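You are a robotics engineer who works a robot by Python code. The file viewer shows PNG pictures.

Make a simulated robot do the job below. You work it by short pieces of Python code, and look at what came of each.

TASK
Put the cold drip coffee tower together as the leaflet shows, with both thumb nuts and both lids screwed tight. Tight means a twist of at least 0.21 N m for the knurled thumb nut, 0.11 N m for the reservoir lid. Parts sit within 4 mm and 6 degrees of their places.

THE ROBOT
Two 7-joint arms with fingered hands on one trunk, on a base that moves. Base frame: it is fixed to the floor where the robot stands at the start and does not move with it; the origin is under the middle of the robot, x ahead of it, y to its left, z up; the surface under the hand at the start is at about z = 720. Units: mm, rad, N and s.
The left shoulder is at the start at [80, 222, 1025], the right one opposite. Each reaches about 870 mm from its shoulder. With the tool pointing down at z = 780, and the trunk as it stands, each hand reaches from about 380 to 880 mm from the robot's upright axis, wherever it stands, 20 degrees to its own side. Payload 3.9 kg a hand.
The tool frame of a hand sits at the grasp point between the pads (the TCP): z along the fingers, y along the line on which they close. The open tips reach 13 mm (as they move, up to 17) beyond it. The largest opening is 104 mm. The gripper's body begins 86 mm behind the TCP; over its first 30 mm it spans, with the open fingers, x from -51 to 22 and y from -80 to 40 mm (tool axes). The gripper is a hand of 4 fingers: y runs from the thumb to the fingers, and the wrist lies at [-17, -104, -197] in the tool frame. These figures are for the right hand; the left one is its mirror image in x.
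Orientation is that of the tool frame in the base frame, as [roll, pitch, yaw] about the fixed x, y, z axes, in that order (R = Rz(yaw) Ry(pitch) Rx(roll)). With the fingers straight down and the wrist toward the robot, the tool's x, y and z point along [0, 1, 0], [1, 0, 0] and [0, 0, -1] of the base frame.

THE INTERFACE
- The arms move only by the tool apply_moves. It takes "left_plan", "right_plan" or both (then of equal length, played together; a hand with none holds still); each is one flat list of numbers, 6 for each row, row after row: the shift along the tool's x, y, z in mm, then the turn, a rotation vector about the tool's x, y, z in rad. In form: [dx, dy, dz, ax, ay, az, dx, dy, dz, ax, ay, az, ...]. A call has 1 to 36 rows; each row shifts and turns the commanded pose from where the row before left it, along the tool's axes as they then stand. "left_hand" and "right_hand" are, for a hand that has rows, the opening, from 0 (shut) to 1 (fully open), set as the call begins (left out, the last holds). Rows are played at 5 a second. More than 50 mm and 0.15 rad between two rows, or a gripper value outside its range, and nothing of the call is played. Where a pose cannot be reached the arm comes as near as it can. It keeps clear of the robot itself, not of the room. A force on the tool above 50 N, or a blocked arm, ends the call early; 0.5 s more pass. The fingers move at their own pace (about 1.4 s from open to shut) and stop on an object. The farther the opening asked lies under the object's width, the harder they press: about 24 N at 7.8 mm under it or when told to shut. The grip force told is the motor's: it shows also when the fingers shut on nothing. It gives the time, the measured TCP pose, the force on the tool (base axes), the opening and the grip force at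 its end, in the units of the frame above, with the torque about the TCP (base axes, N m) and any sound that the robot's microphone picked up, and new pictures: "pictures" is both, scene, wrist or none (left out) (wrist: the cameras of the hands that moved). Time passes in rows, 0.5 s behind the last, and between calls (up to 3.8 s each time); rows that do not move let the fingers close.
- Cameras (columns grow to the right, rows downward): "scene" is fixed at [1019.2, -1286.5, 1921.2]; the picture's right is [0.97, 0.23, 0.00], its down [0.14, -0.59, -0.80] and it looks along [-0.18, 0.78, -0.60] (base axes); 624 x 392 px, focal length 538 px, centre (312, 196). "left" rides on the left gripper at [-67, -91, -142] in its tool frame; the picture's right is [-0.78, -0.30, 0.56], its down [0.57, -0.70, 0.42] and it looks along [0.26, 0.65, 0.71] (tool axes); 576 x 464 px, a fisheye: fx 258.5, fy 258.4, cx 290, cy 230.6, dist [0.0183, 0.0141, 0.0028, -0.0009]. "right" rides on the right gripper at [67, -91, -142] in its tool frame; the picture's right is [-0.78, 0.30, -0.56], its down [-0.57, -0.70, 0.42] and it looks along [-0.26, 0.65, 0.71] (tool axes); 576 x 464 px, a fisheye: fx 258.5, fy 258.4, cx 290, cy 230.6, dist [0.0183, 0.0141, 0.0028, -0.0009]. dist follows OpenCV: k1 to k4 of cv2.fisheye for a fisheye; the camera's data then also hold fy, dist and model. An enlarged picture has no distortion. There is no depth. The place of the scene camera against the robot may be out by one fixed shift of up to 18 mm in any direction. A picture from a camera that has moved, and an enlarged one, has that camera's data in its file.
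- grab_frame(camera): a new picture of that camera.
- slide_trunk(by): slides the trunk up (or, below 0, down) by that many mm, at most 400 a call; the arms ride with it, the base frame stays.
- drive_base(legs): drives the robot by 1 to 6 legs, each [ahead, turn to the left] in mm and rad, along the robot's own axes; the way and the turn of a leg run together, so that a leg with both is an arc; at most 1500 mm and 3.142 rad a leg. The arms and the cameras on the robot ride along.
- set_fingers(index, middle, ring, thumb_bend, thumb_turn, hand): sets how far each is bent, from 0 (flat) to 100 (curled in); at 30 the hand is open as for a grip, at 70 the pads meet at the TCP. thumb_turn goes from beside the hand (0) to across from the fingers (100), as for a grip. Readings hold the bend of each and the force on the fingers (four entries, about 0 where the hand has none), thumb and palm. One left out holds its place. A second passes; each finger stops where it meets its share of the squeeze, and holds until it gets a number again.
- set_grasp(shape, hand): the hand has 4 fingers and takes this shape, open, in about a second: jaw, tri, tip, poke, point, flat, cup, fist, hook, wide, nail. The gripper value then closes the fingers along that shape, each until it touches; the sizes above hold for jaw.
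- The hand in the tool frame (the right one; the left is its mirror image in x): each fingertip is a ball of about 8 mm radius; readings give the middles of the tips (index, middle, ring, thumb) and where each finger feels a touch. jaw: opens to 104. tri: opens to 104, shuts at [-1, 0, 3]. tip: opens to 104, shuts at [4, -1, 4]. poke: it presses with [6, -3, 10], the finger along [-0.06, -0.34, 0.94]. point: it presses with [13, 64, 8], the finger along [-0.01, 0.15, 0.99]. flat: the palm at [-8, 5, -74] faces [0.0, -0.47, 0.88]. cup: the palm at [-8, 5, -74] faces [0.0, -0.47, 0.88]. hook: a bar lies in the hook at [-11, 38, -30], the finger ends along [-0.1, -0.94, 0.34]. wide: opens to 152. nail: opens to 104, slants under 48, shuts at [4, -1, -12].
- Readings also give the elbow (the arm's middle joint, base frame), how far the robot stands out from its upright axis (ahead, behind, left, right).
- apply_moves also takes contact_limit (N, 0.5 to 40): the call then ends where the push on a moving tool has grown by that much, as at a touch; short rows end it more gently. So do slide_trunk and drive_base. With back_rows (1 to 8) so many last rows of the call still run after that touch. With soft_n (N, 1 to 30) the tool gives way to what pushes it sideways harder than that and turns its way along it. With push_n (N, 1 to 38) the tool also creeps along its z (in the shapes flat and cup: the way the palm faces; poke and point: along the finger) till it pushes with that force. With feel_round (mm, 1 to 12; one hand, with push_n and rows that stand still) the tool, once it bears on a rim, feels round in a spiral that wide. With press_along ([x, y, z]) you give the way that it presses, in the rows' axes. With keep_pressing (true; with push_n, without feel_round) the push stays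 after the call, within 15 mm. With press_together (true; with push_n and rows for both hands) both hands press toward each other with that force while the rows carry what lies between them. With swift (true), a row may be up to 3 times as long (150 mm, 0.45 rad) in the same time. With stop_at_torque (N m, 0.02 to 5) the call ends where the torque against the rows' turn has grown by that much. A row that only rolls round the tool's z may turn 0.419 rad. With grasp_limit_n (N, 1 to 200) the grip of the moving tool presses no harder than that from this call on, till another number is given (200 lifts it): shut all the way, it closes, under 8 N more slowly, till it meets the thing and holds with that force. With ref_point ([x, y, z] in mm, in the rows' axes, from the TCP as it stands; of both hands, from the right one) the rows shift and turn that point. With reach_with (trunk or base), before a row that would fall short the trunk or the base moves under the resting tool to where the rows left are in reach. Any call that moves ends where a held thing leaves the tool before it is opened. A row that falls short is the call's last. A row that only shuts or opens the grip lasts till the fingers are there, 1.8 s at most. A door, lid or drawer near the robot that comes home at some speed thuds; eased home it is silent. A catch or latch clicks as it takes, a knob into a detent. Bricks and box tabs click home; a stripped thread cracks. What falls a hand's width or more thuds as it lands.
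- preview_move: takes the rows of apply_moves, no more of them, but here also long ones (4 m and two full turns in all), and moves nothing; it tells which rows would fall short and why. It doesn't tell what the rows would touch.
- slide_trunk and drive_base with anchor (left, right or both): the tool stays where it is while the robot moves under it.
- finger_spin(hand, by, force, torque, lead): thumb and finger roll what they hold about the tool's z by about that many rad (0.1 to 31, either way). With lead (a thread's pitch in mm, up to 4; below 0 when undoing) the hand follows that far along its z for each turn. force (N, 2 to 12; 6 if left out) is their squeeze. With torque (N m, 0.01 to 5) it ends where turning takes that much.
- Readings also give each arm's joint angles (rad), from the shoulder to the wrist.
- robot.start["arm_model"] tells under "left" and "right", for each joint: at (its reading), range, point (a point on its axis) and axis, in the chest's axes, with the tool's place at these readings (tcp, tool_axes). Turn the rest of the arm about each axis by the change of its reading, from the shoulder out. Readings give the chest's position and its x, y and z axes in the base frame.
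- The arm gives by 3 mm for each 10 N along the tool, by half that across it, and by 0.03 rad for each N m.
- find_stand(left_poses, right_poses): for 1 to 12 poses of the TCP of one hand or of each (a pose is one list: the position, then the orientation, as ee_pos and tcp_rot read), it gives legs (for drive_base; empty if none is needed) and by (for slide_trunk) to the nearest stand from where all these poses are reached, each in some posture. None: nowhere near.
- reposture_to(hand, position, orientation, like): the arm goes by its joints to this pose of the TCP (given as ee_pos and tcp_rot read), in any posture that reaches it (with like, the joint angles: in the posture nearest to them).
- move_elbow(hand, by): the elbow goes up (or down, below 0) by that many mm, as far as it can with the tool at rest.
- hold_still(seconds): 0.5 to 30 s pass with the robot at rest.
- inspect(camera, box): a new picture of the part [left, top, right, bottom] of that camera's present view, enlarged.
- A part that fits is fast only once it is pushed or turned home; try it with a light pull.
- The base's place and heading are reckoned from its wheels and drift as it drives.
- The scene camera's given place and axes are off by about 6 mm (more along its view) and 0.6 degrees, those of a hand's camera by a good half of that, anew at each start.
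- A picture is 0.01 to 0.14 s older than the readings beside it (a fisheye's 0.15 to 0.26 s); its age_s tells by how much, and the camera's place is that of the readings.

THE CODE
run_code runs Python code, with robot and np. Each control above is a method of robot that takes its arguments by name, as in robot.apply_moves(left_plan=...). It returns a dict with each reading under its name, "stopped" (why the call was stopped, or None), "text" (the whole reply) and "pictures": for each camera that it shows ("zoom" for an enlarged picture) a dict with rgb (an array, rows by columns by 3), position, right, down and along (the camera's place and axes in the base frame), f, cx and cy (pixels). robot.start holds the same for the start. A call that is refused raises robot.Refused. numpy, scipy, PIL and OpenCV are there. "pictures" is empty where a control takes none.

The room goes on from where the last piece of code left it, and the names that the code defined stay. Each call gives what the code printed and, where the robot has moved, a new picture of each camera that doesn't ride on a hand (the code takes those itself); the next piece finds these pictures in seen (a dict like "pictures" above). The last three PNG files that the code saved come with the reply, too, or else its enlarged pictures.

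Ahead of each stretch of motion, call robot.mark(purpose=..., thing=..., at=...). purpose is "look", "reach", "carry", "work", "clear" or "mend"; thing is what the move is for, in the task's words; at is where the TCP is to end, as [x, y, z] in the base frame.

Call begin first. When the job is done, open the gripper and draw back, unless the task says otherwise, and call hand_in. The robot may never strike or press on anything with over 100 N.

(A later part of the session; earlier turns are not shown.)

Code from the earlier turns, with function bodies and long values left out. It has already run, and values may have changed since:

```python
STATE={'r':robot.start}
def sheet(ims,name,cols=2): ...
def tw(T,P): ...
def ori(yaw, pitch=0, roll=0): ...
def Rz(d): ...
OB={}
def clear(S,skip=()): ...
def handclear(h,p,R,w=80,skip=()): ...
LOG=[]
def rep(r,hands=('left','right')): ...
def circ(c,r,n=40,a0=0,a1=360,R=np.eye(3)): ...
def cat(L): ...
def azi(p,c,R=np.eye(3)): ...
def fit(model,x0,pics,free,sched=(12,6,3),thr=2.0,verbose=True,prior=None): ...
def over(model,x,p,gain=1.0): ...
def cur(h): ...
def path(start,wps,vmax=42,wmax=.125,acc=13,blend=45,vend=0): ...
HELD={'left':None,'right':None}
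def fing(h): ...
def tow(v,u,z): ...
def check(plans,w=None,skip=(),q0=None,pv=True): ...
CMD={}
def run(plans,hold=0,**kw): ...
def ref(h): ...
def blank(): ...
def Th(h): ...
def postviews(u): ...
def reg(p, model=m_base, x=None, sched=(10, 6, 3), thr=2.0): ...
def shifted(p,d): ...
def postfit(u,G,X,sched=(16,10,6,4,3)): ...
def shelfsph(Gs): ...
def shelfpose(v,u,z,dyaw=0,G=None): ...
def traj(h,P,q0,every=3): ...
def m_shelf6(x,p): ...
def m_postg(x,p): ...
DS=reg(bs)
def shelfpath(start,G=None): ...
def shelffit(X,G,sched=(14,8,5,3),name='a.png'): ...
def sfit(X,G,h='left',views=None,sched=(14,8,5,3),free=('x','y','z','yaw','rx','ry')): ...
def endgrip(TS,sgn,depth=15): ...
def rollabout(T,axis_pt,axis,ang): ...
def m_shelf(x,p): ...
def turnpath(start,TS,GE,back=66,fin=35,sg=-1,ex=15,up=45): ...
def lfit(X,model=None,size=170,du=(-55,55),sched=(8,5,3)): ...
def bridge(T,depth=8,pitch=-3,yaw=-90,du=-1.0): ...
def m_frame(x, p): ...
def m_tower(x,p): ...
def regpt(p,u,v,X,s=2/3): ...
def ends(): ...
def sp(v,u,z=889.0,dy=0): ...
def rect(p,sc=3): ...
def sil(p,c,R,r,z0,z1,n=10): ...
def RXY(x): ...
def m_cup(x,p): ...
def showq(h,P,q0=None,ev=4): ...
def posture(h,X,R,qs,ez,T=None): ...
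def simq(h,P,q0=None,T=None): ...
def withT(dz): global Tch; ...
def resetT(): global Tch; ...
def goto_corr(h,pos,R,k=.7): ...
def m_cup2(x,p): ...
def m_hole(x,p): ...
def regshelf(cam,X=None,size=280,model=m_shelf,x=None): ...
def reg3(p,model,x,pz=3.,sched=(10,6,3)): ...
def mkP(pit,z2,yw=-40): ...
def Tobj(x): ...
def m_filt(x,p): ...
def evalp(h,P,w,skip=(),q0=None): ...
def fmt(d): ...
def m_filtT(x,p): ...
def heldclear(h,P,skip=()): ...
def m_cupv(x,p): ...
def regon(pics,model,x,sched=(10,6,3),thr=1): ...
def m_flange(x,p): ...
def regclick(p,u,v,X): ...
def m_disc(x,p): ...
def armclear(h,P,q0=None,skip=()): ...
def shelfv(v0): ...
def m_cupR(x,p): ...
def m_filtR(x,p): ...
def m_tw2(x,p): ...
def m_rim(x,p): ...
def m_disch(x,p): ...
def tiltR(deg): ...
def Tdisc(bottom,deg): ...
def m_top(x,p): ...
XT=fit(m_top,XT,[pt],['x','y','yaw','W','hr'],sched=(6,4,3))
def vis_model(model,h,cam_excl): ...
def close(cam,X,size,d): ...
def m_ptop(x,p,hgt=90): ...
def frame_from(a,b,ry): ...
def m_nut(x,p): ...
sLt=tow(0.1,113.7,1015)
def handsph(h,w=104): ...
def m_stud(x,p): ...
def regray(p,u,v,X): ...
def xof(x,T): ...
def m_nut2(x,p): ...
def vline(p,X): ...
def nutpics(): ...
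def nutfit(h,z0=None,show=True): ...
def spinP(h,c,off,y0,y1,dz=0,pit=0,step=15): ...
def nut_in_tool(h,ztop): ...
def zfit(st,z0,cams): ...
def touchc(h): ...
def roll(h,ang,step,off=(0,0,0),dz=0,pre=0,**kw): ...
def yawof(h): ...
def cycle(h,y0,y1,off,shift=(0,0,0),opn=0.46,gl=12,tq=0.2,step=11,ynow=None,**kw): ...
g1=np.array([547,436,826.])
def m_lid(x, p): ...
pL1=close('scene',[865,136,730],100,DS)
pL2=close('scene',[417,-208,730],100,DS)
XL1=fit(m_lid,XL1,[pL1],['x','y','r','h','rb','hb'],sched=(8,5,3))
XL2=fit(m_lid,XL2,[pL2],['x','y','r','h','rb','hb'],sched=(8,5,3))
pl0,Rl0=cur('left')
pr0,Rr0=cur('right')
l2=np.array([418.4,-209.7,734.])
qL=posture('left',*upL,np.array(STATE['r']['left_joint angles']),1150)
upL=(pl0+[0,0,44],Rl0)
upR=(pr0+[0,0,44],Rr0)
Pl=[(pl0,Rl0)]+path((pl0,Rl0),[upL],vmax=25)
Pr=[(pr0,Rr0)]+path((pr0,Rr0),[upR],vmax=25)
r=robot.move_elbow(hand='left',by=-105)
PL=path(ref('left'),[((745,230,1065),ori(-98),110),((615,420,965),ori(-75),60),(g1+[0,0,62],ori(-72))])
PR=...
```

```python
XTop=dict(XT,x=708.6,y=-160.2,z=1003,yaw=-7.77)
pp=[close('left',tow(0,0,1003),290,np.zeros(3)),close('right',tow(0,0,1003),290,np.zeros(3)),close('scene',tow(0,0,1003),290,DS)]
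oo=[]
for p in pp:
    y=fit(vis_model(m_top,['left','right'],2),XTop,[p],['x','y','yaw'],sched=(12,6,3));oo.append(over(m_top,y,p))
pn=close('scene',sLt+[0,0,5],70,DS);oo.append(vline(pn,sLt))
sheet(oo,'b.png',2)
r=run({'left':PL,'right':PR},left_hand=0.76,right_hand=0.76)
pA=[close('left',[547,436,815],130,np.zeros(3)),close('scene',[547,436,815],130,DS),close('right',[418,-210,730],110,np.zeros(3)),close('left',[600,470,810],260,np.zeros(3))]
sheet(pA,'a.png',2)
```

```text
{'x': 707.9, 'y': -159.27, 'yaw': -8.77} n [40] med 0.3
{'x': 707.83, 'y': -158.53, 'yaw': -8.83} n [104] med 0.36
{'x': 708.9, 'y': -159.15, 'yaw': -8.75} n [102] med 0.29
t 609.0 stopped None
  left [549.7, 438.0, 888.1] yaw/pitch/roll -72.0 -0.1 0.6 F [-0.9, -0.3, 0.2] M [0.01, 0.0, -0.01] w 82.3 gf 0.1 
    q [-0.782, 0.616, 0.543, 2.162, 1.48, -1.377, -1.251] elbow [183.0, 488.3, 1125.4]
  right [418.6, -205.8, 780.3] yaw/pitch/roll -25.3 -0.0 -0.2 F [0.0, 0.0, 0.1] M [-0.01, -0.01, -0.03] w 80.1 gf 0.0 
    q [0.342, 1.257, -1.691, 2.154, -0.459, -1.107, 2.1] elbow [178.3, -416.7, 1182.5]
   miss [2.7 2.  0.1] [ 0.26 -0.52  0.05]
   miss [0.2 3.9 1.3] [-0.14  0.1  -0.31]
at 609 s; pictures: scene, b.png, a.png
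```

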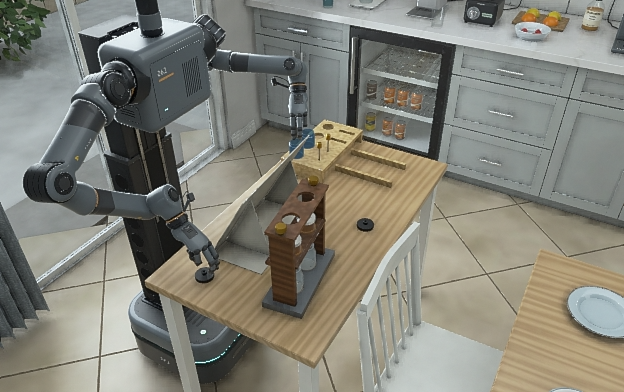

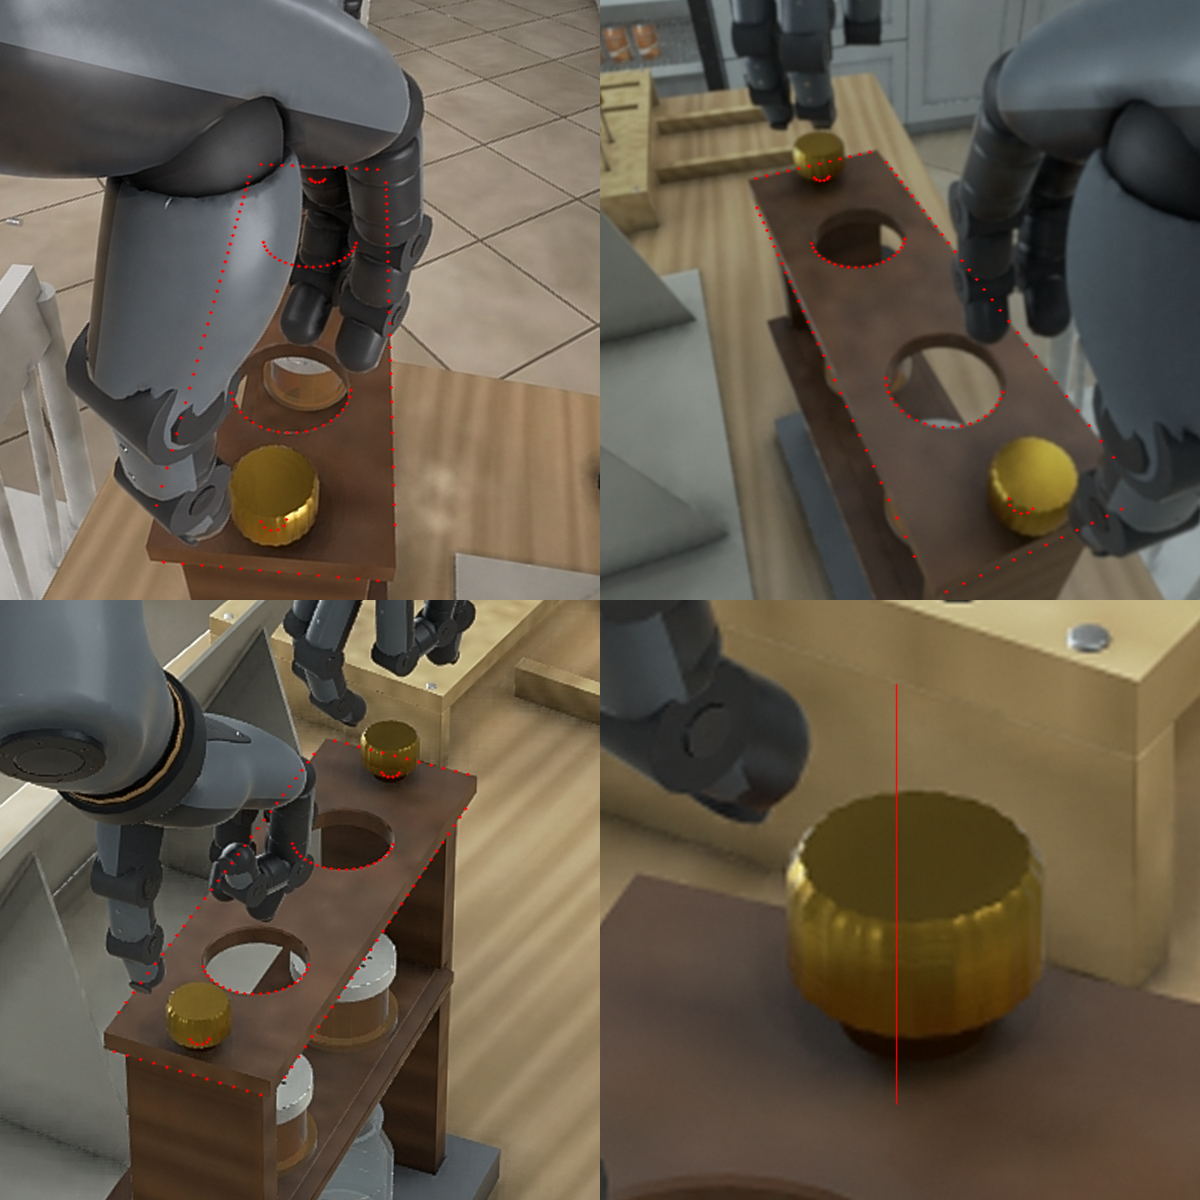

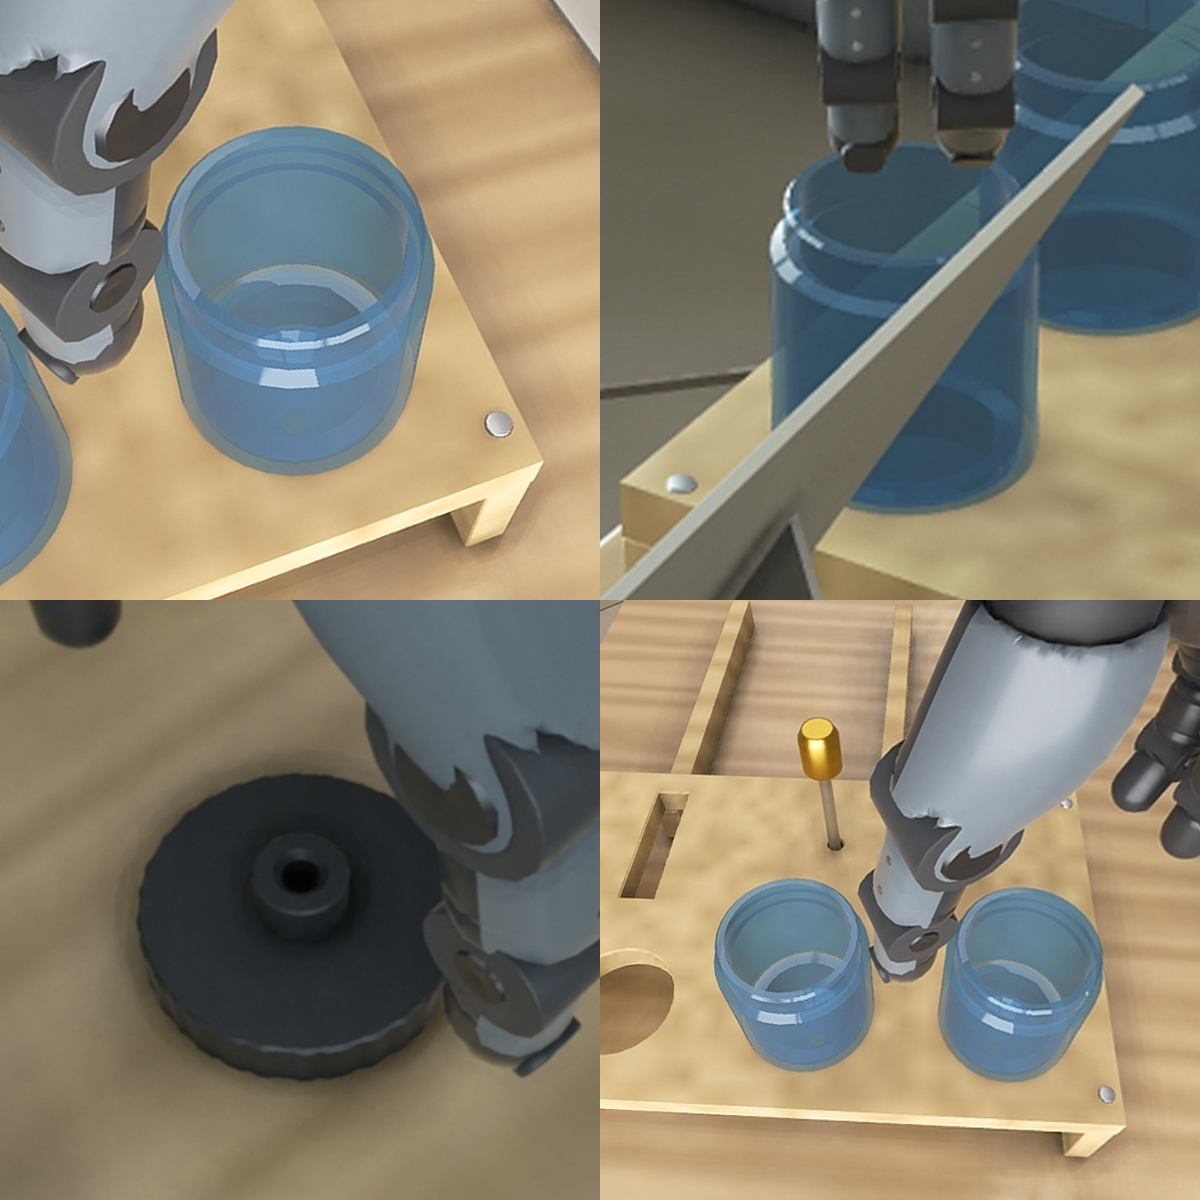

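```python
XTop.update(x=708.2,y=-159.1,yaw=-8.8)
def m_res(x,p):
    # origin: middle of the shoulder plane on which it stands
    R=RXY(x);c=np.array([x['x'],x['y'],x['z']]);a=azi(p,c,R)
    return cat([circ(c+R@[0,0,x['H']],x['rn'],30,a+105,a+255,R=R),circ(c,x['r'],26,a-72,a+72,R=R)]+sil(p,c,R,x['r'],5,x['H']-16,10))
XR1=dict(x=547,y=436,z=779,rx=0,ry=0,r=28.7,rn=26,H=61)
XR1=fit(m_res,XR1,[pA[0]],['x','y'],sched=(25,12,6));XR1=fit(m_res,XR1,[pA[0]],['x','y','r','rn','H'],sched=(12,6,3))
y=fit(m_res,XR1,[pA[1]],['x','y'],sched=(20,10,5))
pB=[close('left',[572,519,815],130,np.zeros(3)),close('scene',[572,519,815],130,DS)]
XR2=fit(m_res,dict(XR1,x=572,y=519),[pB[0]],['x','y'],sched=(25,12,6,3));y2=fit(m_res,XR2,[pB[1]],['x','y'],sched=(20,10,5))
XL2.update(r=29.4,h=12.5,rb=8.4,hb=9.6)
yl=fit(vis_model(m_lid,['right'],0),XL2,[pA[2]],['x','y'],sched=(20,10,5,3),thr=.7)
sheet([over(m_res,XR1,pA[0]),over(m_res,y,pA[1]),over(m_res,XR2,pB[0]),over(m_res,y2,pB[1]),over(m_lid,yl,pA[2],1.8)],'a.png',3);blank()
```

```text
{'x': 549.0, 'y': 435.97} n [76] med 0.56
{'x': 549.24, 'y': 435.76, 'r': 29.04, 'rn': 26.01, 'H': 60.78} n [76] med 0.21
{'x': 548.81, 'y': 434.66} n [67] med 0.44
{'x': 574.71, 'y': 518.14} n [76] med 0.15
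{'x': 573.73, 'y': 517.16} n [60] med 0.49
{'x': 416.74, 'y': -207.89} n [82] med 0.84
at 609 s; pictures: a.png, n.png
```

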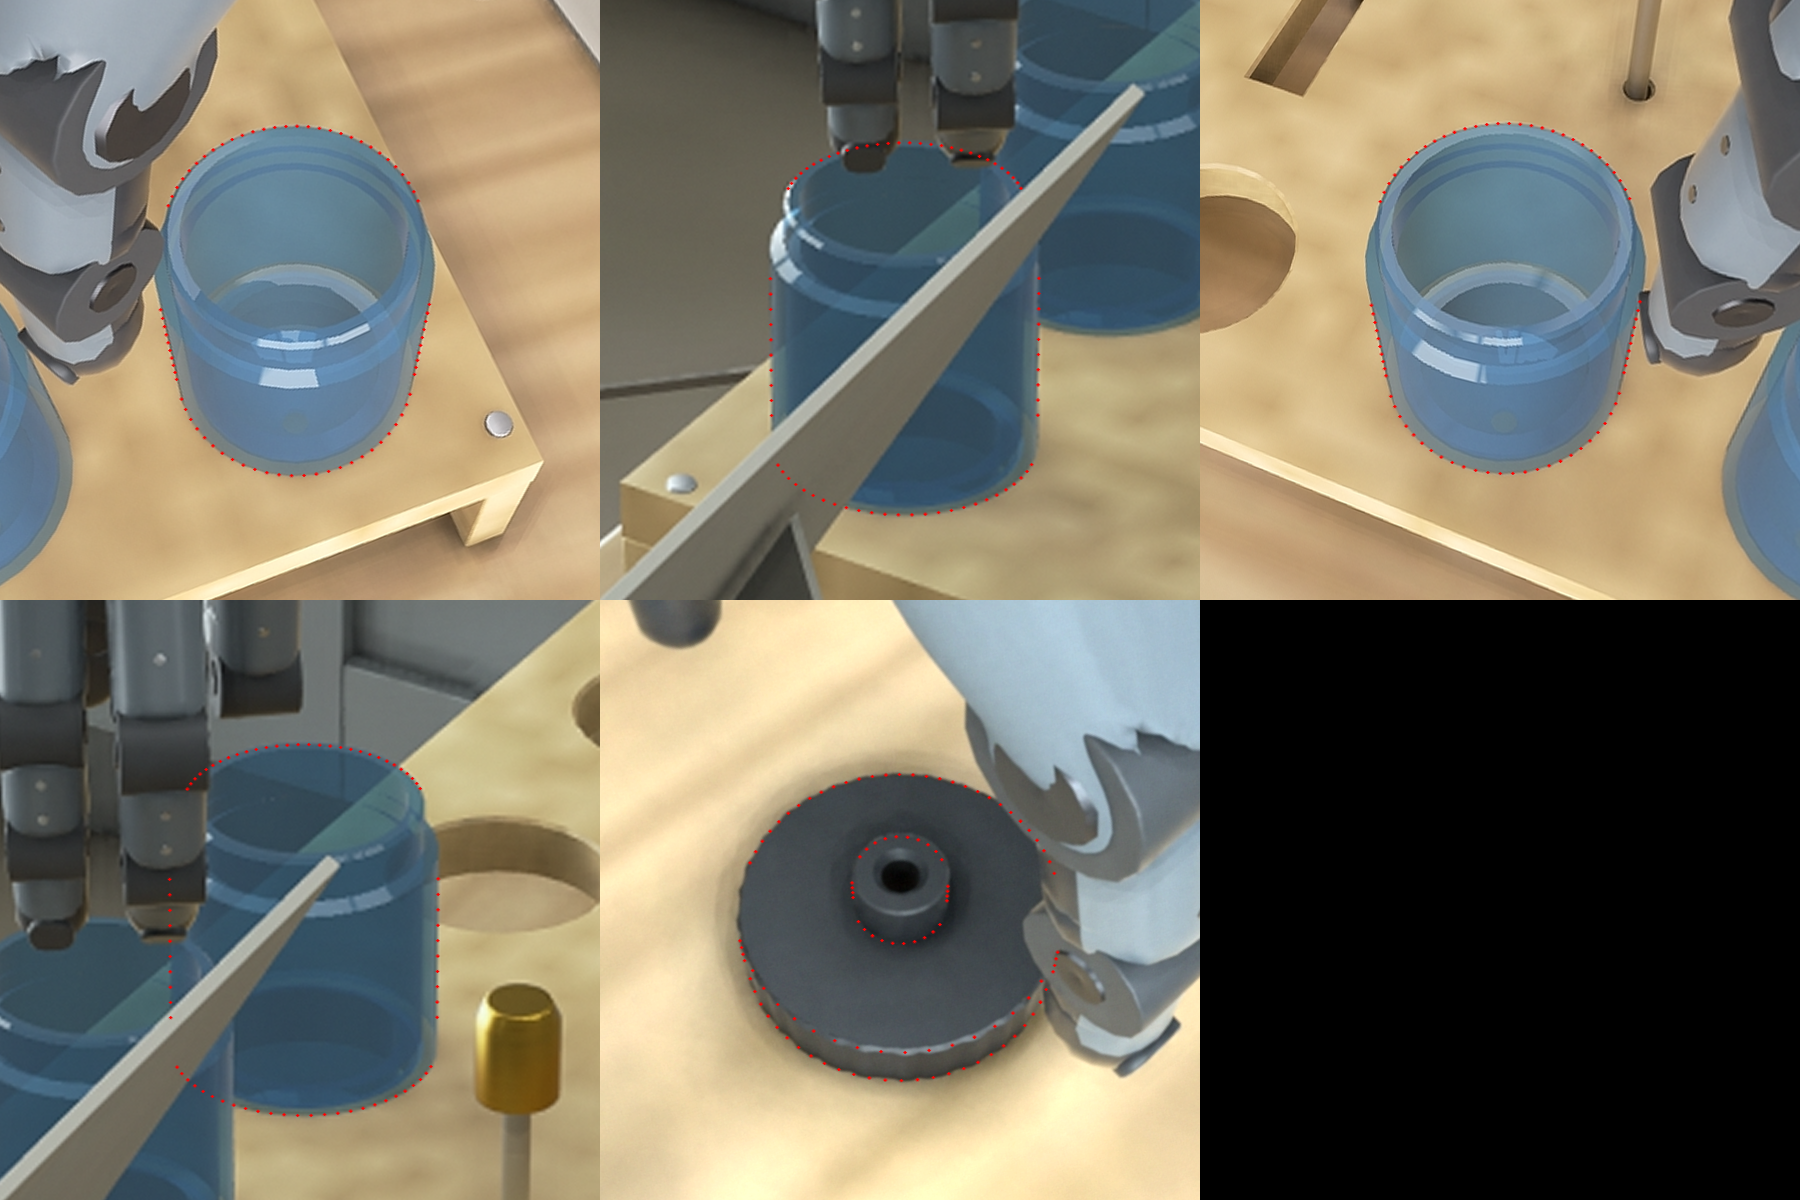

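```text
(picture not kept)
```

```python
g1=np.array([549.1,435.6,824.5]);l2=np.array([417.3,-208.3,733.6])
gl=goto_corr('left',g1,ori(-72),.5);gr=goto_corr('right',l2-ori(-25)@np.array([-0.5,0.5,0]),ori(-25),.5)
robot.mark(purpose='reach',thing='blue reservoir (first) and its lid',at=g1.tolist())
PL=path(ref('left'),[(gl[0]+[0,0,30],gl[1],10),gl],vmax=25,acc=9);PR=path(ref('right'),[(gr[0]+[0,0,22],gr[1],10),gr],vmax=20,acc=7)
r=run({'left':PL,'right':PR});fing('left');fing('right')
pA=[close('left',[549,436,815],110,np.zeros(3)),close('scene',[549,436,815],130,DS),close('right',[418,-210,730],110,np.zeros(3)),close('scene',[418,-210,735],130,DS)]
y=fit(vis_model(m_res,['left'],0),XR1,[pA[0]],['x','y'],sched=(12,6,3));print(tw(np.linalg.inv(Th('left')),[y['x'],y['y'],821]))
yl=fit(vis_model(m_lid,['right'],0),yl,[pA[2]],['x','y'],sched=(12,6,3),thr=.7);print(tw(np.linalg.inv(Th('right')),[yl['x'],yl['y'],730]))
sheet([over(m_res,y,pA[0]),pA[1],over(m_lid,yl,pA[2],1.8),pA[3]],'a.png',2)
```

```text
t 610.6 stopped None
  left [551.6, 436.9, 823.8] yaw/pitch/roll -72.0 -0.0 0.1 F [-0.2, 0.9, -0.3] M [-0.01, -0.02, -0.02] w 82.3 gf 0.2 
    q [-0.724, 0.602, 0.424, 2.028, 1.417, -1.307, -1.33] elbow [196.9, 482.0, 1100.4]
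  right [417.7, -207.2, 733.7] yaw/pitch/roll -25.3 -0.1 -0.2 F [0.4, 0.3, -0.3] M [0.01, 0.0, -0.05] w 80.1 gf 0.1 
    q [0.307, 1.171, -1.679, 2.009, -0.494, -1.058, 2.136] elbow [178.4, -405.4, 1151.0]
   miss [ 3.85  2.3  -0.65] [ 0.17 -0.31  0.02]
   miss [0.74 2.39 0.75] [-0.19  0.21 -0.47]
left tips [[-10.8, 47.7, 4.0], [10.8, 47.4, 3.5], [30.3, -6.5, -53.6], [1.3, -48.2, 3.5]] ff [0.0, 0.0, 0.0, 0.1, 0.0, 0.1] bend [40.0, 40.0, 95.0, 38.0, 99.0] tri
right tips [[11.8, 46.8, 3.2], [-10.5, 46.9, 3.8], [-29.5, -6.3, -53.7], [-0.3, -47.9, 2.5]] ff [0.0, 0.1, 0.0, 0.0, 0.0, 0.0] bend [40.0, 40.0, 95.0, 39.0, 99.0] tri
{'x': 547.44, 'y': 434.78} n [39] med 0.32
[[-4.61  0.73  2.8 ]]
{'x': 418.31, 'y': -207.81} n [77] med 0.71
[[-0.28  0.81  3.7 ]]
at 611 s; pictures: scene, a.png
```

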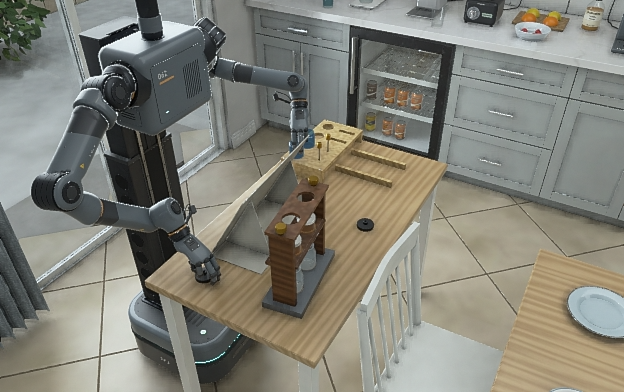

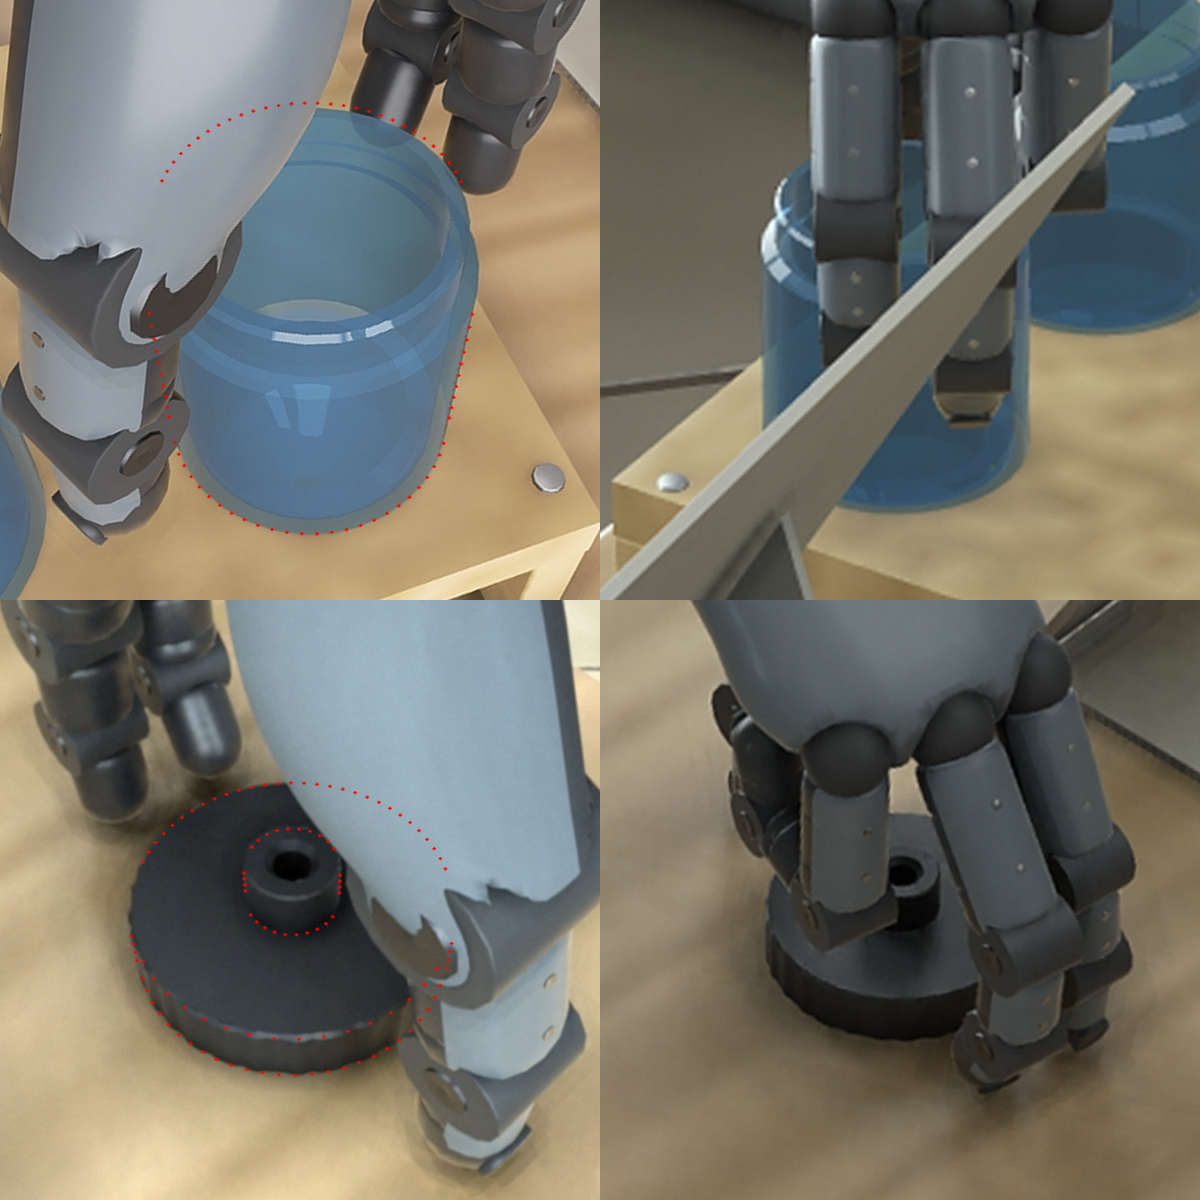

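```python
p,R=ref('left');gl=(p+R@np.array([-3.0,0.5,0]),R)
r=run({'left':[gl]*6,'right':[ref('right')]*6},left_hand=0.0,right_hand=0.0,grasp_limit_n=12);fing('left');fing('right');print(touchc('left'),touchc('right'))
```

```text
t 612.3 stopped None
  left [548.1, 436.4, 826.7] yaw/pitch/roll -72.0 -0.0 0.1 F [0.6, -0.1, 0.0] M [-0.01, 0.0, -0.01] w 57.9 gf 0.0 
    q [-0.731, 0.597, 0.422, 2.039, 1.415, -1.304, -1.328] elbow [192.5, 484.1, 1104.1]
  right [417.6, -207.4, 733.9] yaw/pitch/roll -25.3 -0.1 -0.2 F [-1.0, 0.6, 0.7] M [-0.01, 0.0, -0.05] w 51.2 gf 12.1 
    q [0.309, 1.171, -1.679, 2.011, -0.492, -1.058, 2.136] elbow [180.3, -405.6, 1151.6]
   miss [3.05 3.2  2.23] [ 0.17 -0.31  0.02]
   miss [0.64 2.19 0.95] [-0.19  0.21 -0.47]
   {'left_mean force': [0.0, -0.28, 0.19], 'left_touch': [[-7.6, 24.9, 4.0], None, None, None], 'right_mean force': [-0.15, -0.2, 0.09], 'right_touch': [[7.4, 27.0, 4.5], [-11.4, 27.0, 6.0], None, [-0.9, -29.9, 2.6]]}
left tips [[-10.0, 31.7, 4.5], [11.1, 33.6, 3.6], [30.3, -6.5, -53.6], [0.1, -39.9, 4.1]] ff [0.4, 0.1, 0.0, 0.1, 0.0, 0.0] bend [52.0, 51.0, 95.0, 44.0, 99.0] tri
right tips [[10.5, 32.1, 3.8], [-11.7, 32.5, 3.8], [-30.5, -7.0, -56.8], [-0.4, -35.2, 3.4]] ff [4.0, 5.2, 0.1, 0.0, 9.6, 0.0] bend [51.0, 51.0, 97.0, 50.0, 100.0] tri
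None (array([-2.  , -0.68]), np.float64(29.23651785044429))
at 612 s; pictures: scene
```

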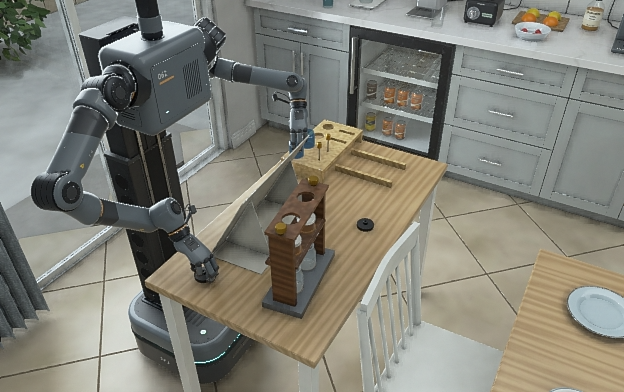

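```python
g=robot.grab_frame(camera='left');print(g.keys());print(g['text'][:1200])
```

```text
dict_keys(['stopped', 'text', 'taken', 'pictures'])
taken
at 613 s; pictures: none, as the robot has not moved
```

```python
robot.mark(purpose='carry',thing='blue reservoir (first) and its lid',at=[549,436,895])
pl,Rl=ref('left');pq,Rq=ref('right')
PL=[(pl,Rl)]*2+path((pl,Rl),[(pl+[0,0,72],Rl)],vmax=22,acc=5)
PR=[(pq,Rq)]*2+path((pq,Rq),[(pq+[3,-3,55],Rq)],vmax=22,acc=5)
r=run({'left':PL,'right':PR});fing('left');fing('right');print(touchc('left'),touchc('right'))
c=cur('left')[0];c2=cur('right')[0]
pA=[close('left',c+[0,0,-40],150,np.zeros(3)),close('scene',c+[0,0,-40],150,DS),close('right',c2,110,np.zeros(3)),close('scene',c2,130,DS)]
sheet(pA,'a.png',2)
```

```text
t 614.9 stopped None
  left [546.6, 435.2, 897.9] yaw/pitch/roll -72.0 -0.1 0.1 F [0.0, -0.8, -0.1] M [0.04, 0.01, -0.01] w 48.5 gf 12.0 
    q [-0.801, 0.628, 0.574, 2.201, 1.508, -1.396, -1.216] elbow [181.2, 490.1, 1122.4]
  right [421.3, -210.9, 789.9] yaw/pitch/roll -25.3 -0.1 -0.2 F [-0.1, 0.4, 0.2] M [0.01, 0.0, -0.01] w 49.2 gf 12.2 
    q [0.34, 1.302, -1.667, 2.208, -0.438, -1.105, 2.072] elbow [173.6, -421.5, 1185.2]
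   miss [1.55 2.   1.43] [ 0.24 -0.28  0.02]
   miss [1.34 1.69 1.95] [-0.19  0.21 -0.47]
   {'left_touch': [[-8.2, 26.4, 3.9], [9.9, 25.9, 4.6], None, [0.4, -29.1, 2.5]], 'right_touch': [[8.2, 26.0, 4.8], [-10.1, 27.5, 6.9], None, [-1.0, -30.0, 3.3]]}
left tips [[-9.6, 30.8, 4.1], [11.3, 31.3, 3.6], [29.8, -5.3, -64.3], [0.0, -35.3, 2.8]] ff [5.6, 5.8, 0.0, 0.0, 11.2, 0.0] bend [52.0, 52.0, 100.0, 50.0, 100.0] tri
right tips [[9.9, 30.8, 4.8], [-11.7, 32.5, 3.8], [-29.8, -4.7, -63.1], [-0.4, -35.2, 3.4]] ff [5.7, 5.7, 0.0, 0.0, 11.7, 0.0] bend [52.0, 51.0, 100.0, 51.0, 100.0] tri
(array([ 0.11, -0.73]), np.float64(28.3724876759084)) (array([-3.21, -0.88]), np.float64(29.203677740964427))
at 615 s; pictures: scene, a.png
```

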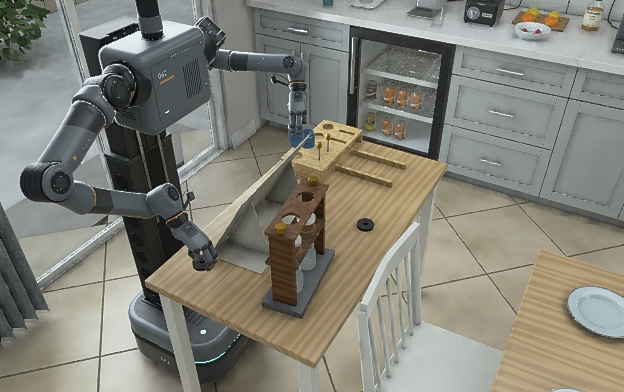

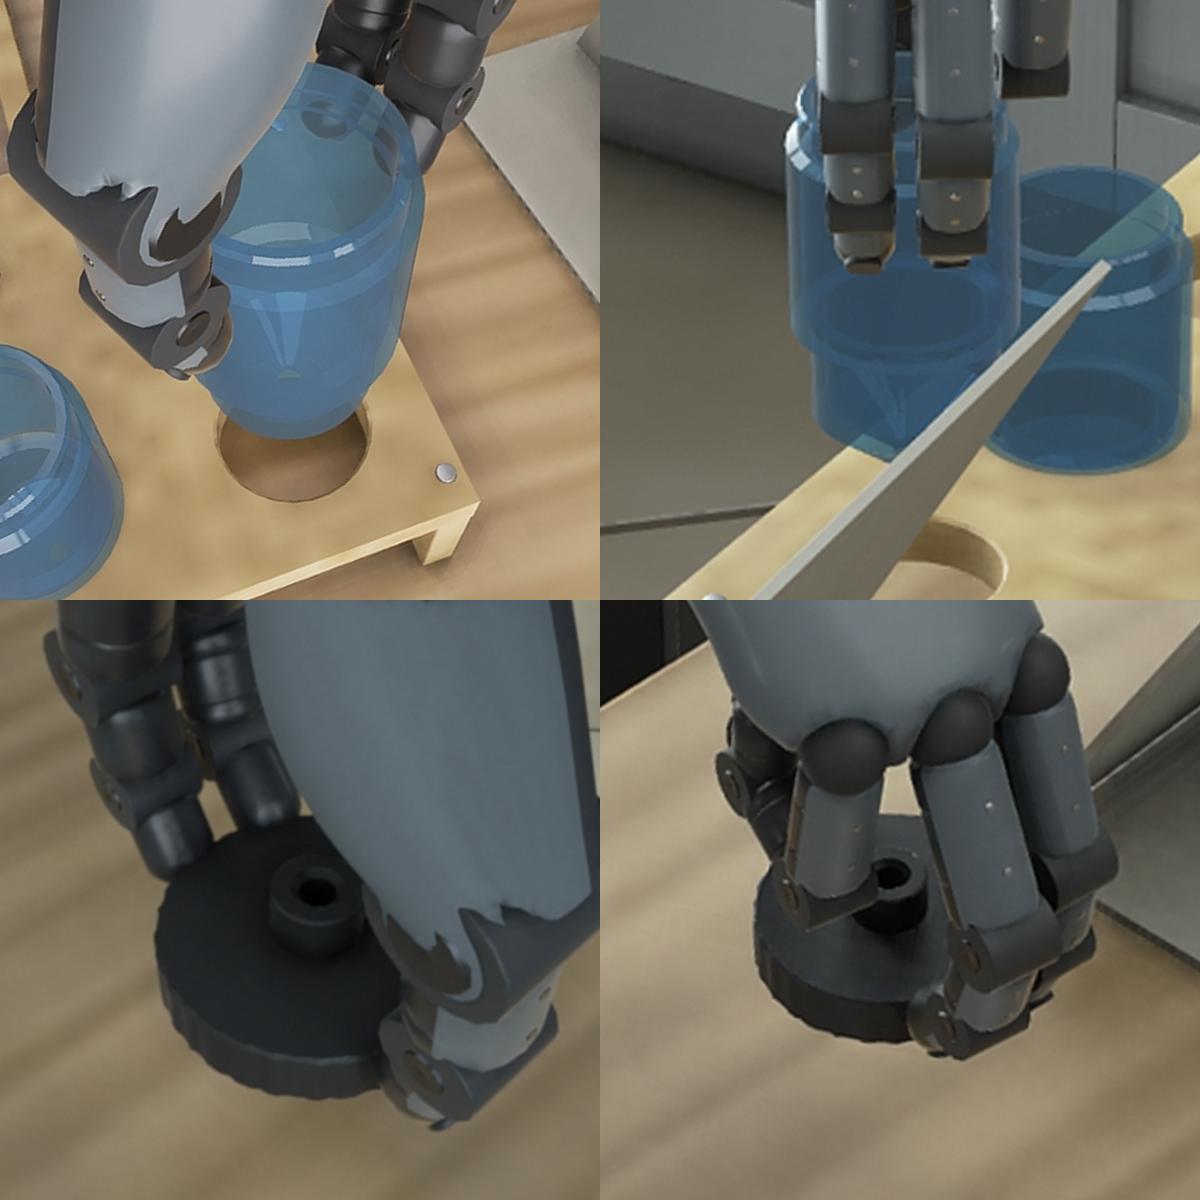

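```python
def m_res2(x,p):
    R=RXY(x);c=np.array([x['x'],x['y'],x['z']]);a=azi(p,c,R)
    L=[circ(c+R@[0,0,x['H']],x['rn'],30,a+105,a+255,R=R),circ(c-R@[0,0,x['Ls']],x['rs']-x.get('ch',.5),26,a-70,a+70,R=R)]+sil(p,c,R,x['r'],4,x['H']-16,10)
    if p['cam']!=x.get('own'): L+=sil(p,c,R,x['rs'],-x['Ls']+3,-12,6)
    return cat(L)
XH=dict(XR1,x=c[0],y=c[1],z=c[2]-47.7,rs=23.5,Ls=28,own='left')
vm=vis_model(m_res2,['left'],0)
XH=fit(vm,XH,[pA[0]],['x','y'],sched=(15,8,4));ys=fit(vm,XH,[pA[1]],['x','y'],sched=(15,8,4),prior={'y':1.})
ys=fit(vm,ys,[pA[1]],['x','z','rs','Ls'],sched=(8,4,3))
XH=fit(vm,dict(XH,rs=ys['rs'],Ls=ys['Ls']),[pA[0]],['x','y','z','rx','ry'],sched=(8,4,3),prior={'z':1})
print('in tool',tw(np.linalg.inv(Th('left')),[XH['x'],XH['y'],XH['z']]))
vl=vis_model(m_lid,['right'],0)
XLh=dict(XL2,x=c2[0],y=c2[1],z=c2[2]-0.7)
a_=fit(vl,XLh,[pA[2]],['x','y'],sched=(20,10,5),thr=.7);a_=fit(vl,a_,[pA[2]],['x','y','z','rx','ry'],sched=(10,5,3),thr=.7)
b_=fit(vl,XLh,[pA[3]],['x','y'],sched=(20,10,5),thr=.7);b_=fit(vl,b_,[pA[3]],['x','y','rx','ry'],sched=(10,5,3),thr=.7)
print('lid in tool',tw(np.linalg.inv(Th('right')),[a_['x'],a_['y'],a_['z']]))
sheet([over(m_res2,XH,pA[0]),over(m_res2,ys,pA[1]),over(m_lid,a_,pA[2],2),over(m_lid,b_,pA[3],2)],'a.png',2)
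```

```text
{'x': 549.0, 'y': 436.89} n [49] med 0.44
{'x': 546.51, 'y': 441.14} n [46] med 0.59
{'x': 546.45, 'z': 849.69, 'rs': 23.38, 'Ls': 27.5} n [46] med 0.45
{'x': 547.82, 'y': 438.31, 'z': 852.69, 'rx': -0.7, 'ry': -0.73} n [48] med 0.24
in tool [[ 2.07 -2.51 45.22]]
{'x': 416.51, 'y': -208.49} n [61] med 0.89
{'x': 416.55, 'y': -208.8, 'z': 788.5, 'rx': 4.14, 'ry': 1.28} n [60] med 0.87
{'x': 420.68, 'y': -214.13} n [37] med 0.59
{'x': 420.4, 'y': -213.71, 'rx': 1.18, 'ry': 0.89} n [37] med 0.46
lid in tool [[-0.13 -5.19  1.41]]
at 615 s; pictures: a.png
```

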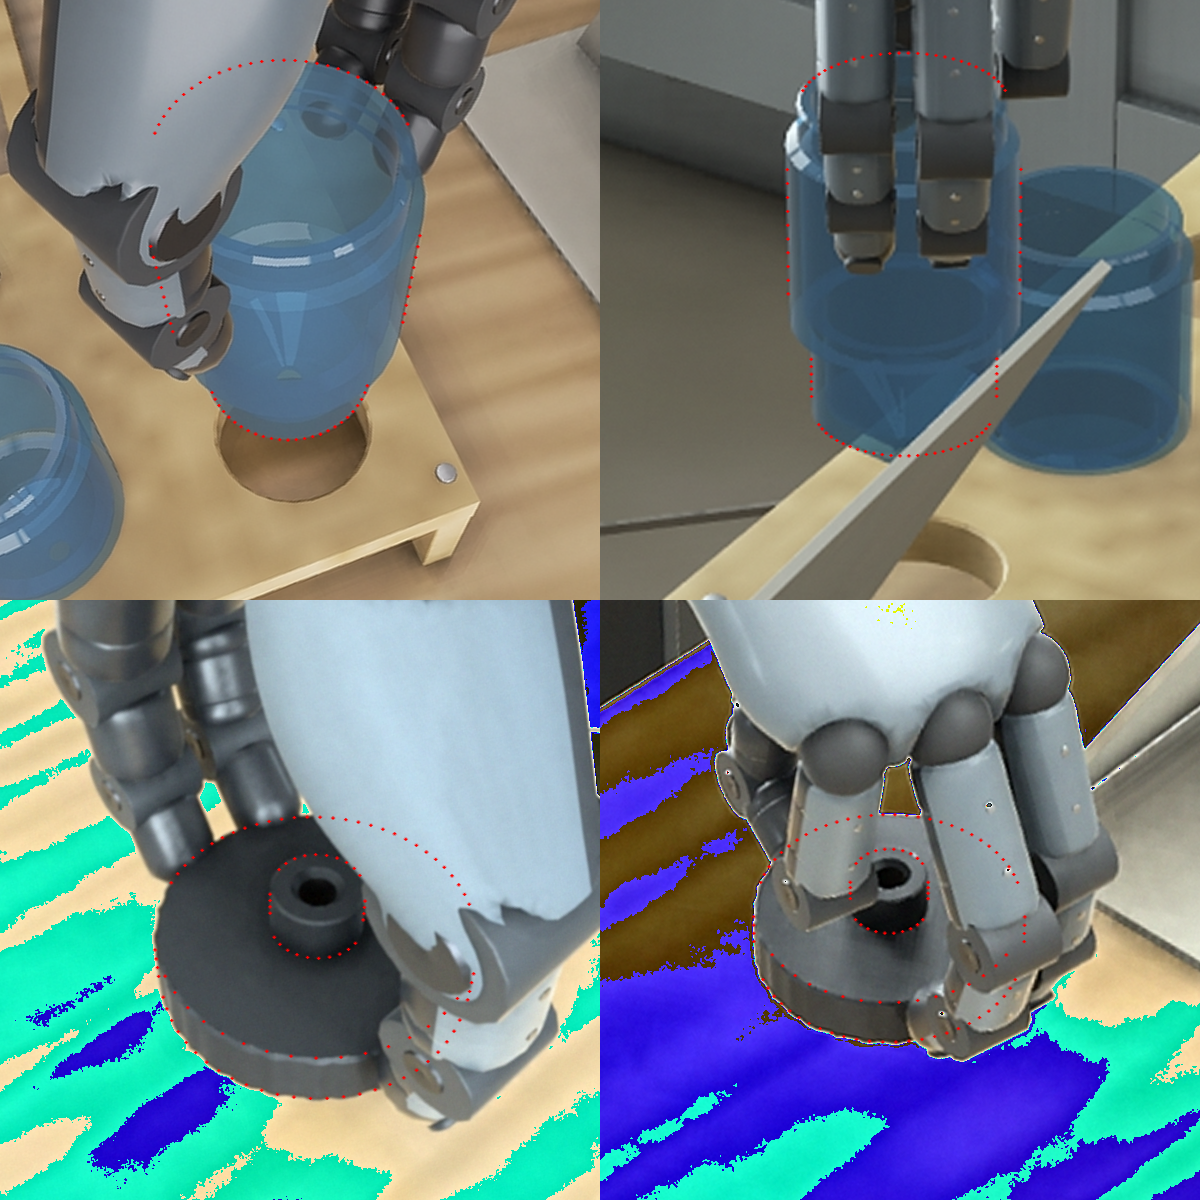

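```python
def holec(s,z=1003.): return np.r_[np.array([XTop['x'],XTop['y']])+(Rz(XTop['yaw'])@np.array([0,52.*s,0]))[:2],z]
hR,hL=holec(-1),holec(1);print(hR,hL)
HELD['left']=[[0,0,-5,29],[0,0,25,30],[0,0,55,25]];HELD['right']=[[18*np.cos(a),18*np.sin(a),5,13] for a in np.arange(0,6.28,.8)]
OBres1=OB.pop('res1');OB.pop('lid2')
YL=-72
offH=np.array([0.5,-1.2,0]);hov=np.r_[hR[:2],1089]-ori(YL)@offH
PL=path(ref('left'),[((590,425,985),None,60),((745,235,1100),ori(-80),120),((748,-110,1118),ori(YL),70),(hov+[0,0,14],ori(YL),10),(hov,ori(YL))])
obsR=np.array([575,-305,1040.])
PR=path(ref('right'),[((455,-245,840),ori(-25),40),((555,-325,925),ori(-12),60),(obsR,ori(-5))],vmax=28)
print(fmt(evalp('left',PL,58)),heldclear('left',PL));print(fmt(evalp('right',PR,58)),heldclear('right',PR))
check({'left':PL,'right':PR},w={'left':58,'right':58});showq('left',PL,None,3);showq('right',PR,None,3)
```

```text
[ 700.24 -210.49 1003.  ] [ 716.16 -107.71 1003.  ]
J4 2.27 J6 1.26 dq 0.16 lim 0.24 cl 52 em 0.0008 q [ 1.11  0.35 -0.9   1.61  0.94 -1.26  0.32] el [ 598.  218. 1184.] 6
J4 2.45 J6 0.63 dq 0.13 lim 0.06 cl 39 em 0.0005 q [ 1.05  1.83 -1.44  2.45  0.79 -0.68  1.11] el [ 161. -427. 1361.] 54
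rows 24 {('left', 'hand'): (52, 'nutR', 42, 'row 24'), ('left', 'arm'): (146, 'sheet', 5, 'row 24'), ('left', 'held'): (6, 'top', 2, 'row 24'), ('right', 'hand'): (39, 'top', 40, 'row 12'), ('right', 'arm'): (161, 'sheet', 15, 'row 1'), ('right', 'held'): (54, 'top', 1, 'row 13')} between arms 75
   left end q [ 1.11  0.35 -0.9   1.61  0.94 -1.26  0.32] elbow [ 598.  218. 1184.] limit margin 0.24
   right end q [ 1.05  1.83 -1.44  2.45  0.79 -0.68  1.11] elbow [ 161. -427. 1361.] limit margin 0.06
   every row is in reach
     3 [573. 428. 951.] [-0.74  0.71  0.66  2.25  1.58 -1.47 -1.08] [ 206.  508. 1129.]
     6 [ 641.  363. 1023.] [-0.49  0.92  0.59  2.27  1.64 -1.49 -0.8 ] [ 293.  533. 1136.]
     9 [ 707.  274. 1072.] [-0.09  1.12  0.3   2.18  1.66 -1.44 -0.58] [ 401.  532. 1162.]
     12 [ 743.  164. 1102.] [ 0.37  1.13 -0.12  2.12  1.56 -1.38 -0.33] [ 491.  493. 1179.]
     15 [ 747.   44. 1110.] [ 0.7   0.94 -0.46  2.06  1.33 -1.35 -0.05] [ 555.  421. 1174.]
     18 [ 746.  -77. 1116.] [ 0.95  0.67 -0.69  1.86  1.13 -1.34  0.14] [ 597.  325. 1180.]
     21 [ 714. -182. 1107.] [ 1.1   0.42 -0.85  1.67  1.   -1.3   0.29] [ 603.  241. 1188.]
     24 [ 700. -212. 1089.] [ 1.11  0.35 -0.9   1.61  0.94 -1.26  0.32] [ 598.  218. 1184.]
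     3 [ 447. -238.  828.] [ 0.42  1.43 -1.62  2.3  -0.32 -1.03  2.01] [ 174. -432. 1226.]
     6 [ 496. -278.  875.] [ 0.57  1.58 -1.56  2.33 -0.11 -0.84  1.85] [ 176. -437. 1275.]
     9 [ 544. -313.  925.] [ 0.75  1.68 -1.52  2.31  0.19 -0.66  1.58] [ 177. -437. 1311.]
     12 [ 568. -312.  999.] [ 0.95  1.79 -1.49  2.4   0.57 -0.65  1.27] [ 168. -431. 1347.]
     15 [ 575. -305. 1040.] [ 1.05  1.83 -1.44  2.45  0.79 -0.68  1.11] [ 161. -427. 1361.]
at 615 s; pictures: scene
```

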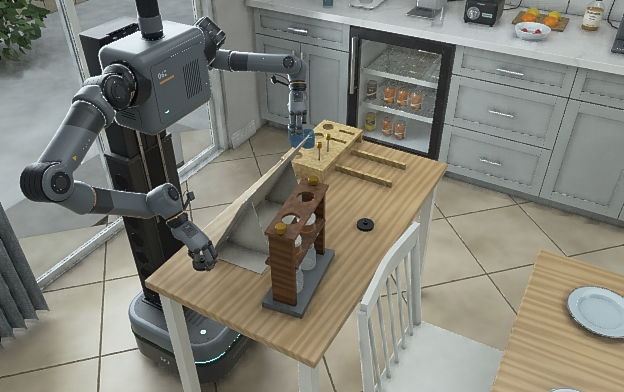

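```python
obsR=np.array([590,-345,1025.])
PR=path(ref('right'),[((455,-245,840),ori(-25),40),((560,-335,925),ori(-8),60),(obsR,ori(5))],vmax=24)
e=evalp('right',PR,58);print(fmt(e),heldclear('right',PR),heldclear('left',PL,('top',)))
if e['lim']>0.12 and e['cl']>25 and heldclear('left',PL,('top',))>20:
    robot.mark(purpose='carry',thing='blue reservoir (first)',at=hov.tolist())
    r=run({'left':PL,'right':PR});fing('left');fing('right');print(touchc('left'),touchc('right'))
    c=hR+[0,0,22]
    pA=[close('left',c,120,np.zeros(3)),close('scene',c,120,DS),close('right',c,120,np.zeros(3))]
    sheet(pA,'a.png',3)
```

```text
J4 2.33 J6 0.48 dq 0.19 lim 0.19 cl 46 em 0.0006 q [ 1.14  1.81 -1.55  2.29  1.06 -0.51  0.69] el [ 169. -428. 1360.] 58 9
at 615 s; pictures: none, as the robot has not moved
```

```python
def heldinfo(h,P,skip=()):
    K=np.array(HELD[h],float);return [(i+1,)+clear(np.c_[K[:,:3]@R.T+p,K[:,3]],skip)[:2] for i,(p,R) in enumerate(P)]
print(heldinfo('left',PL,('top',)))
PL=path(ref('left'),[((590,425,990),None,60),((760,250,1105),ori(-80),110),((762,-110,1120),ori(YL),70),(hov+[0,0,14],ori(YL),10),(hov,ori(YL))])
print(heldinfo('left',PL,('top',)));print(fmt(evalp('left',PL,58)))
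```

```text
[(1, 37, 'res2'), (2, 41, 'res2'), (3, 43, 'n1'), (4, 53, 'n1'), (5, 72, 'n1'), (6, 82, 'sheet'), (7, 58, 'sheet'), (8, 38, 'sheet'), (9, 34, 'sheet'), (10, 50, 'sheet'), (11, 73, 'sheet'), (12, 92, 'sheet'), (13, 106, 'sheet'), (14, 95, 'nutL'), (15, 57, 'nutL'), (16, 23, 'nutL'), (17, 9, 'nutL'), (18, 13, 'nutL'), (19, 39, 'nutL'), (20, 71, 'nutL'), (21, 56, 'nutR'), (22, 36, 'nutR'), (23, 24, 'nutR'), (24, 23, 'nutR')]
[(1, 37, 'res2'), (2, 41, 'res2'), (3, 45, 'n1'), (4, 57, 'n1'), (5, 76, 'n1'), (6, 87, 'sheet'), (7, 65, 'sheet'), (8, 51, 'sheet'), (9, 52, 'sheet'), (10, 67, 'sheet'), (11, 89, 'sheet'), (12, 107, 'sheet'), (13, 119, 'sheet'), (14, 101, 'nutL'), (15, 63, 'nutL'), (16, 31, 'nutL'), (17, 17, 'nutL'), (18, 19, 'nutL'), (19, 41, 'nutL'), (20, 72, 'nutL'), (21, 57, 'nutR'), (22, 36, 'nutR'), (23, 24, 'nutR'), (24, 23, 'nutR')]
J4 2.26 J6 1.26 dq 0.17 lim 0.25 cl 52 em 0.0008 q [ 1.12  0.35 -0.91  1.61  0.95 -1.26  0.32] el [ 598.  219. 1185.]
at 615 s; pictures: none, as the robot has not moved
```

```python
PL=path(ref('left'),[((590,425,990),None,60),((760,250,1108),ori(-80),110),((765,-110,1126),ori(YL),70),(hov+[0,0,14],ori(YL),10),(hov,ori(YL))])
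print(heldclear('left',PL,('top',)))
robot.mark(purpose='carry',thing='blue reservoir (first)',at=hov.tolist())
r=run({'left':PL,'right':PR});fing('left');fing('right');print(touchc('left'),touchc('right'))
c=hR+[0,0,22]
pA=[close('left',c,120,np.zeros(3)),close('scene',c,120,DS),close('right',c,120,np.zeros(3))]
sheet(pA,'a.png',3)
```

```text
23
t 620.2 stopped None
  left [701.0, -208.8, 1088.3] yaw/pitch/roll -72.0 0.1 0.3 F [0.6, -0.5, -0.4] M [0.03, -0.01, 0.03] w 48.3 gf 11.5 
    q [1.093, 0.34, -0.883, 1.62, 0.923, -1.276, 0.309] elbow [594.0, 215.7, 1179.9]
  right [589.7, -342.4, 1025.0] yaw/pitch/roll 4.7 0.2 -0.3 F [-0.2, -0.1, 0.2] M [0.0, 0.0, 0.01] w 49.5 gf 12.0 
    q [1.066, 1.812, -1.464, 2.306, 1.035, -0.518, 0.714] elbow [167.2, -429.0, 1356.4]
   miss [ 0.86  2.98 -0.7 ] [ 0.   -0.3  -0.01]
   miss [-0.3  2.6  0. ] [-0.27 -0.23 -0.29]
   {'left_touch': [[-8.2, 26.2, 3.7], [9.6, 26.5, 4.0], None, [0.8, -28.8, 3.2]], 'right_touch': [[8.5, 25.3, 5.1], [-10.3, 27.3, 5.0], None, [-1.0, -29.8, 2.2]]}
left tips [[-9.6, 30.8, 4.1], [11.3, 31.3, 3.6], [30.5, -3.4, -64.0], [0.0, -35.3, 2.8]] ff [5.6, 5.8, 0.1, 0.0, 11.0, 0.0] bend [52.0, 52.0, 100.0, 51.0, 100.0] tri
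right tips [[9.9, 30.8, 4.8], [-11.7, 32.5, 3.8], [-29.8, -4.7, -63.1], [-0.4, -35.2, 3.4]] ff [5.7, 6.1, 0.0, 0.0, 11.4, 0.1] bend [52.0, 51.0, 100.0, 51.0, 100.0] tri
(array([ 1.15, -0.51]), np.float64(28.29626372671727)) (array([-3.8 , -0.95]), np.float64(28.98694435897714))
at 620 s; pictures: scene, a.png
```

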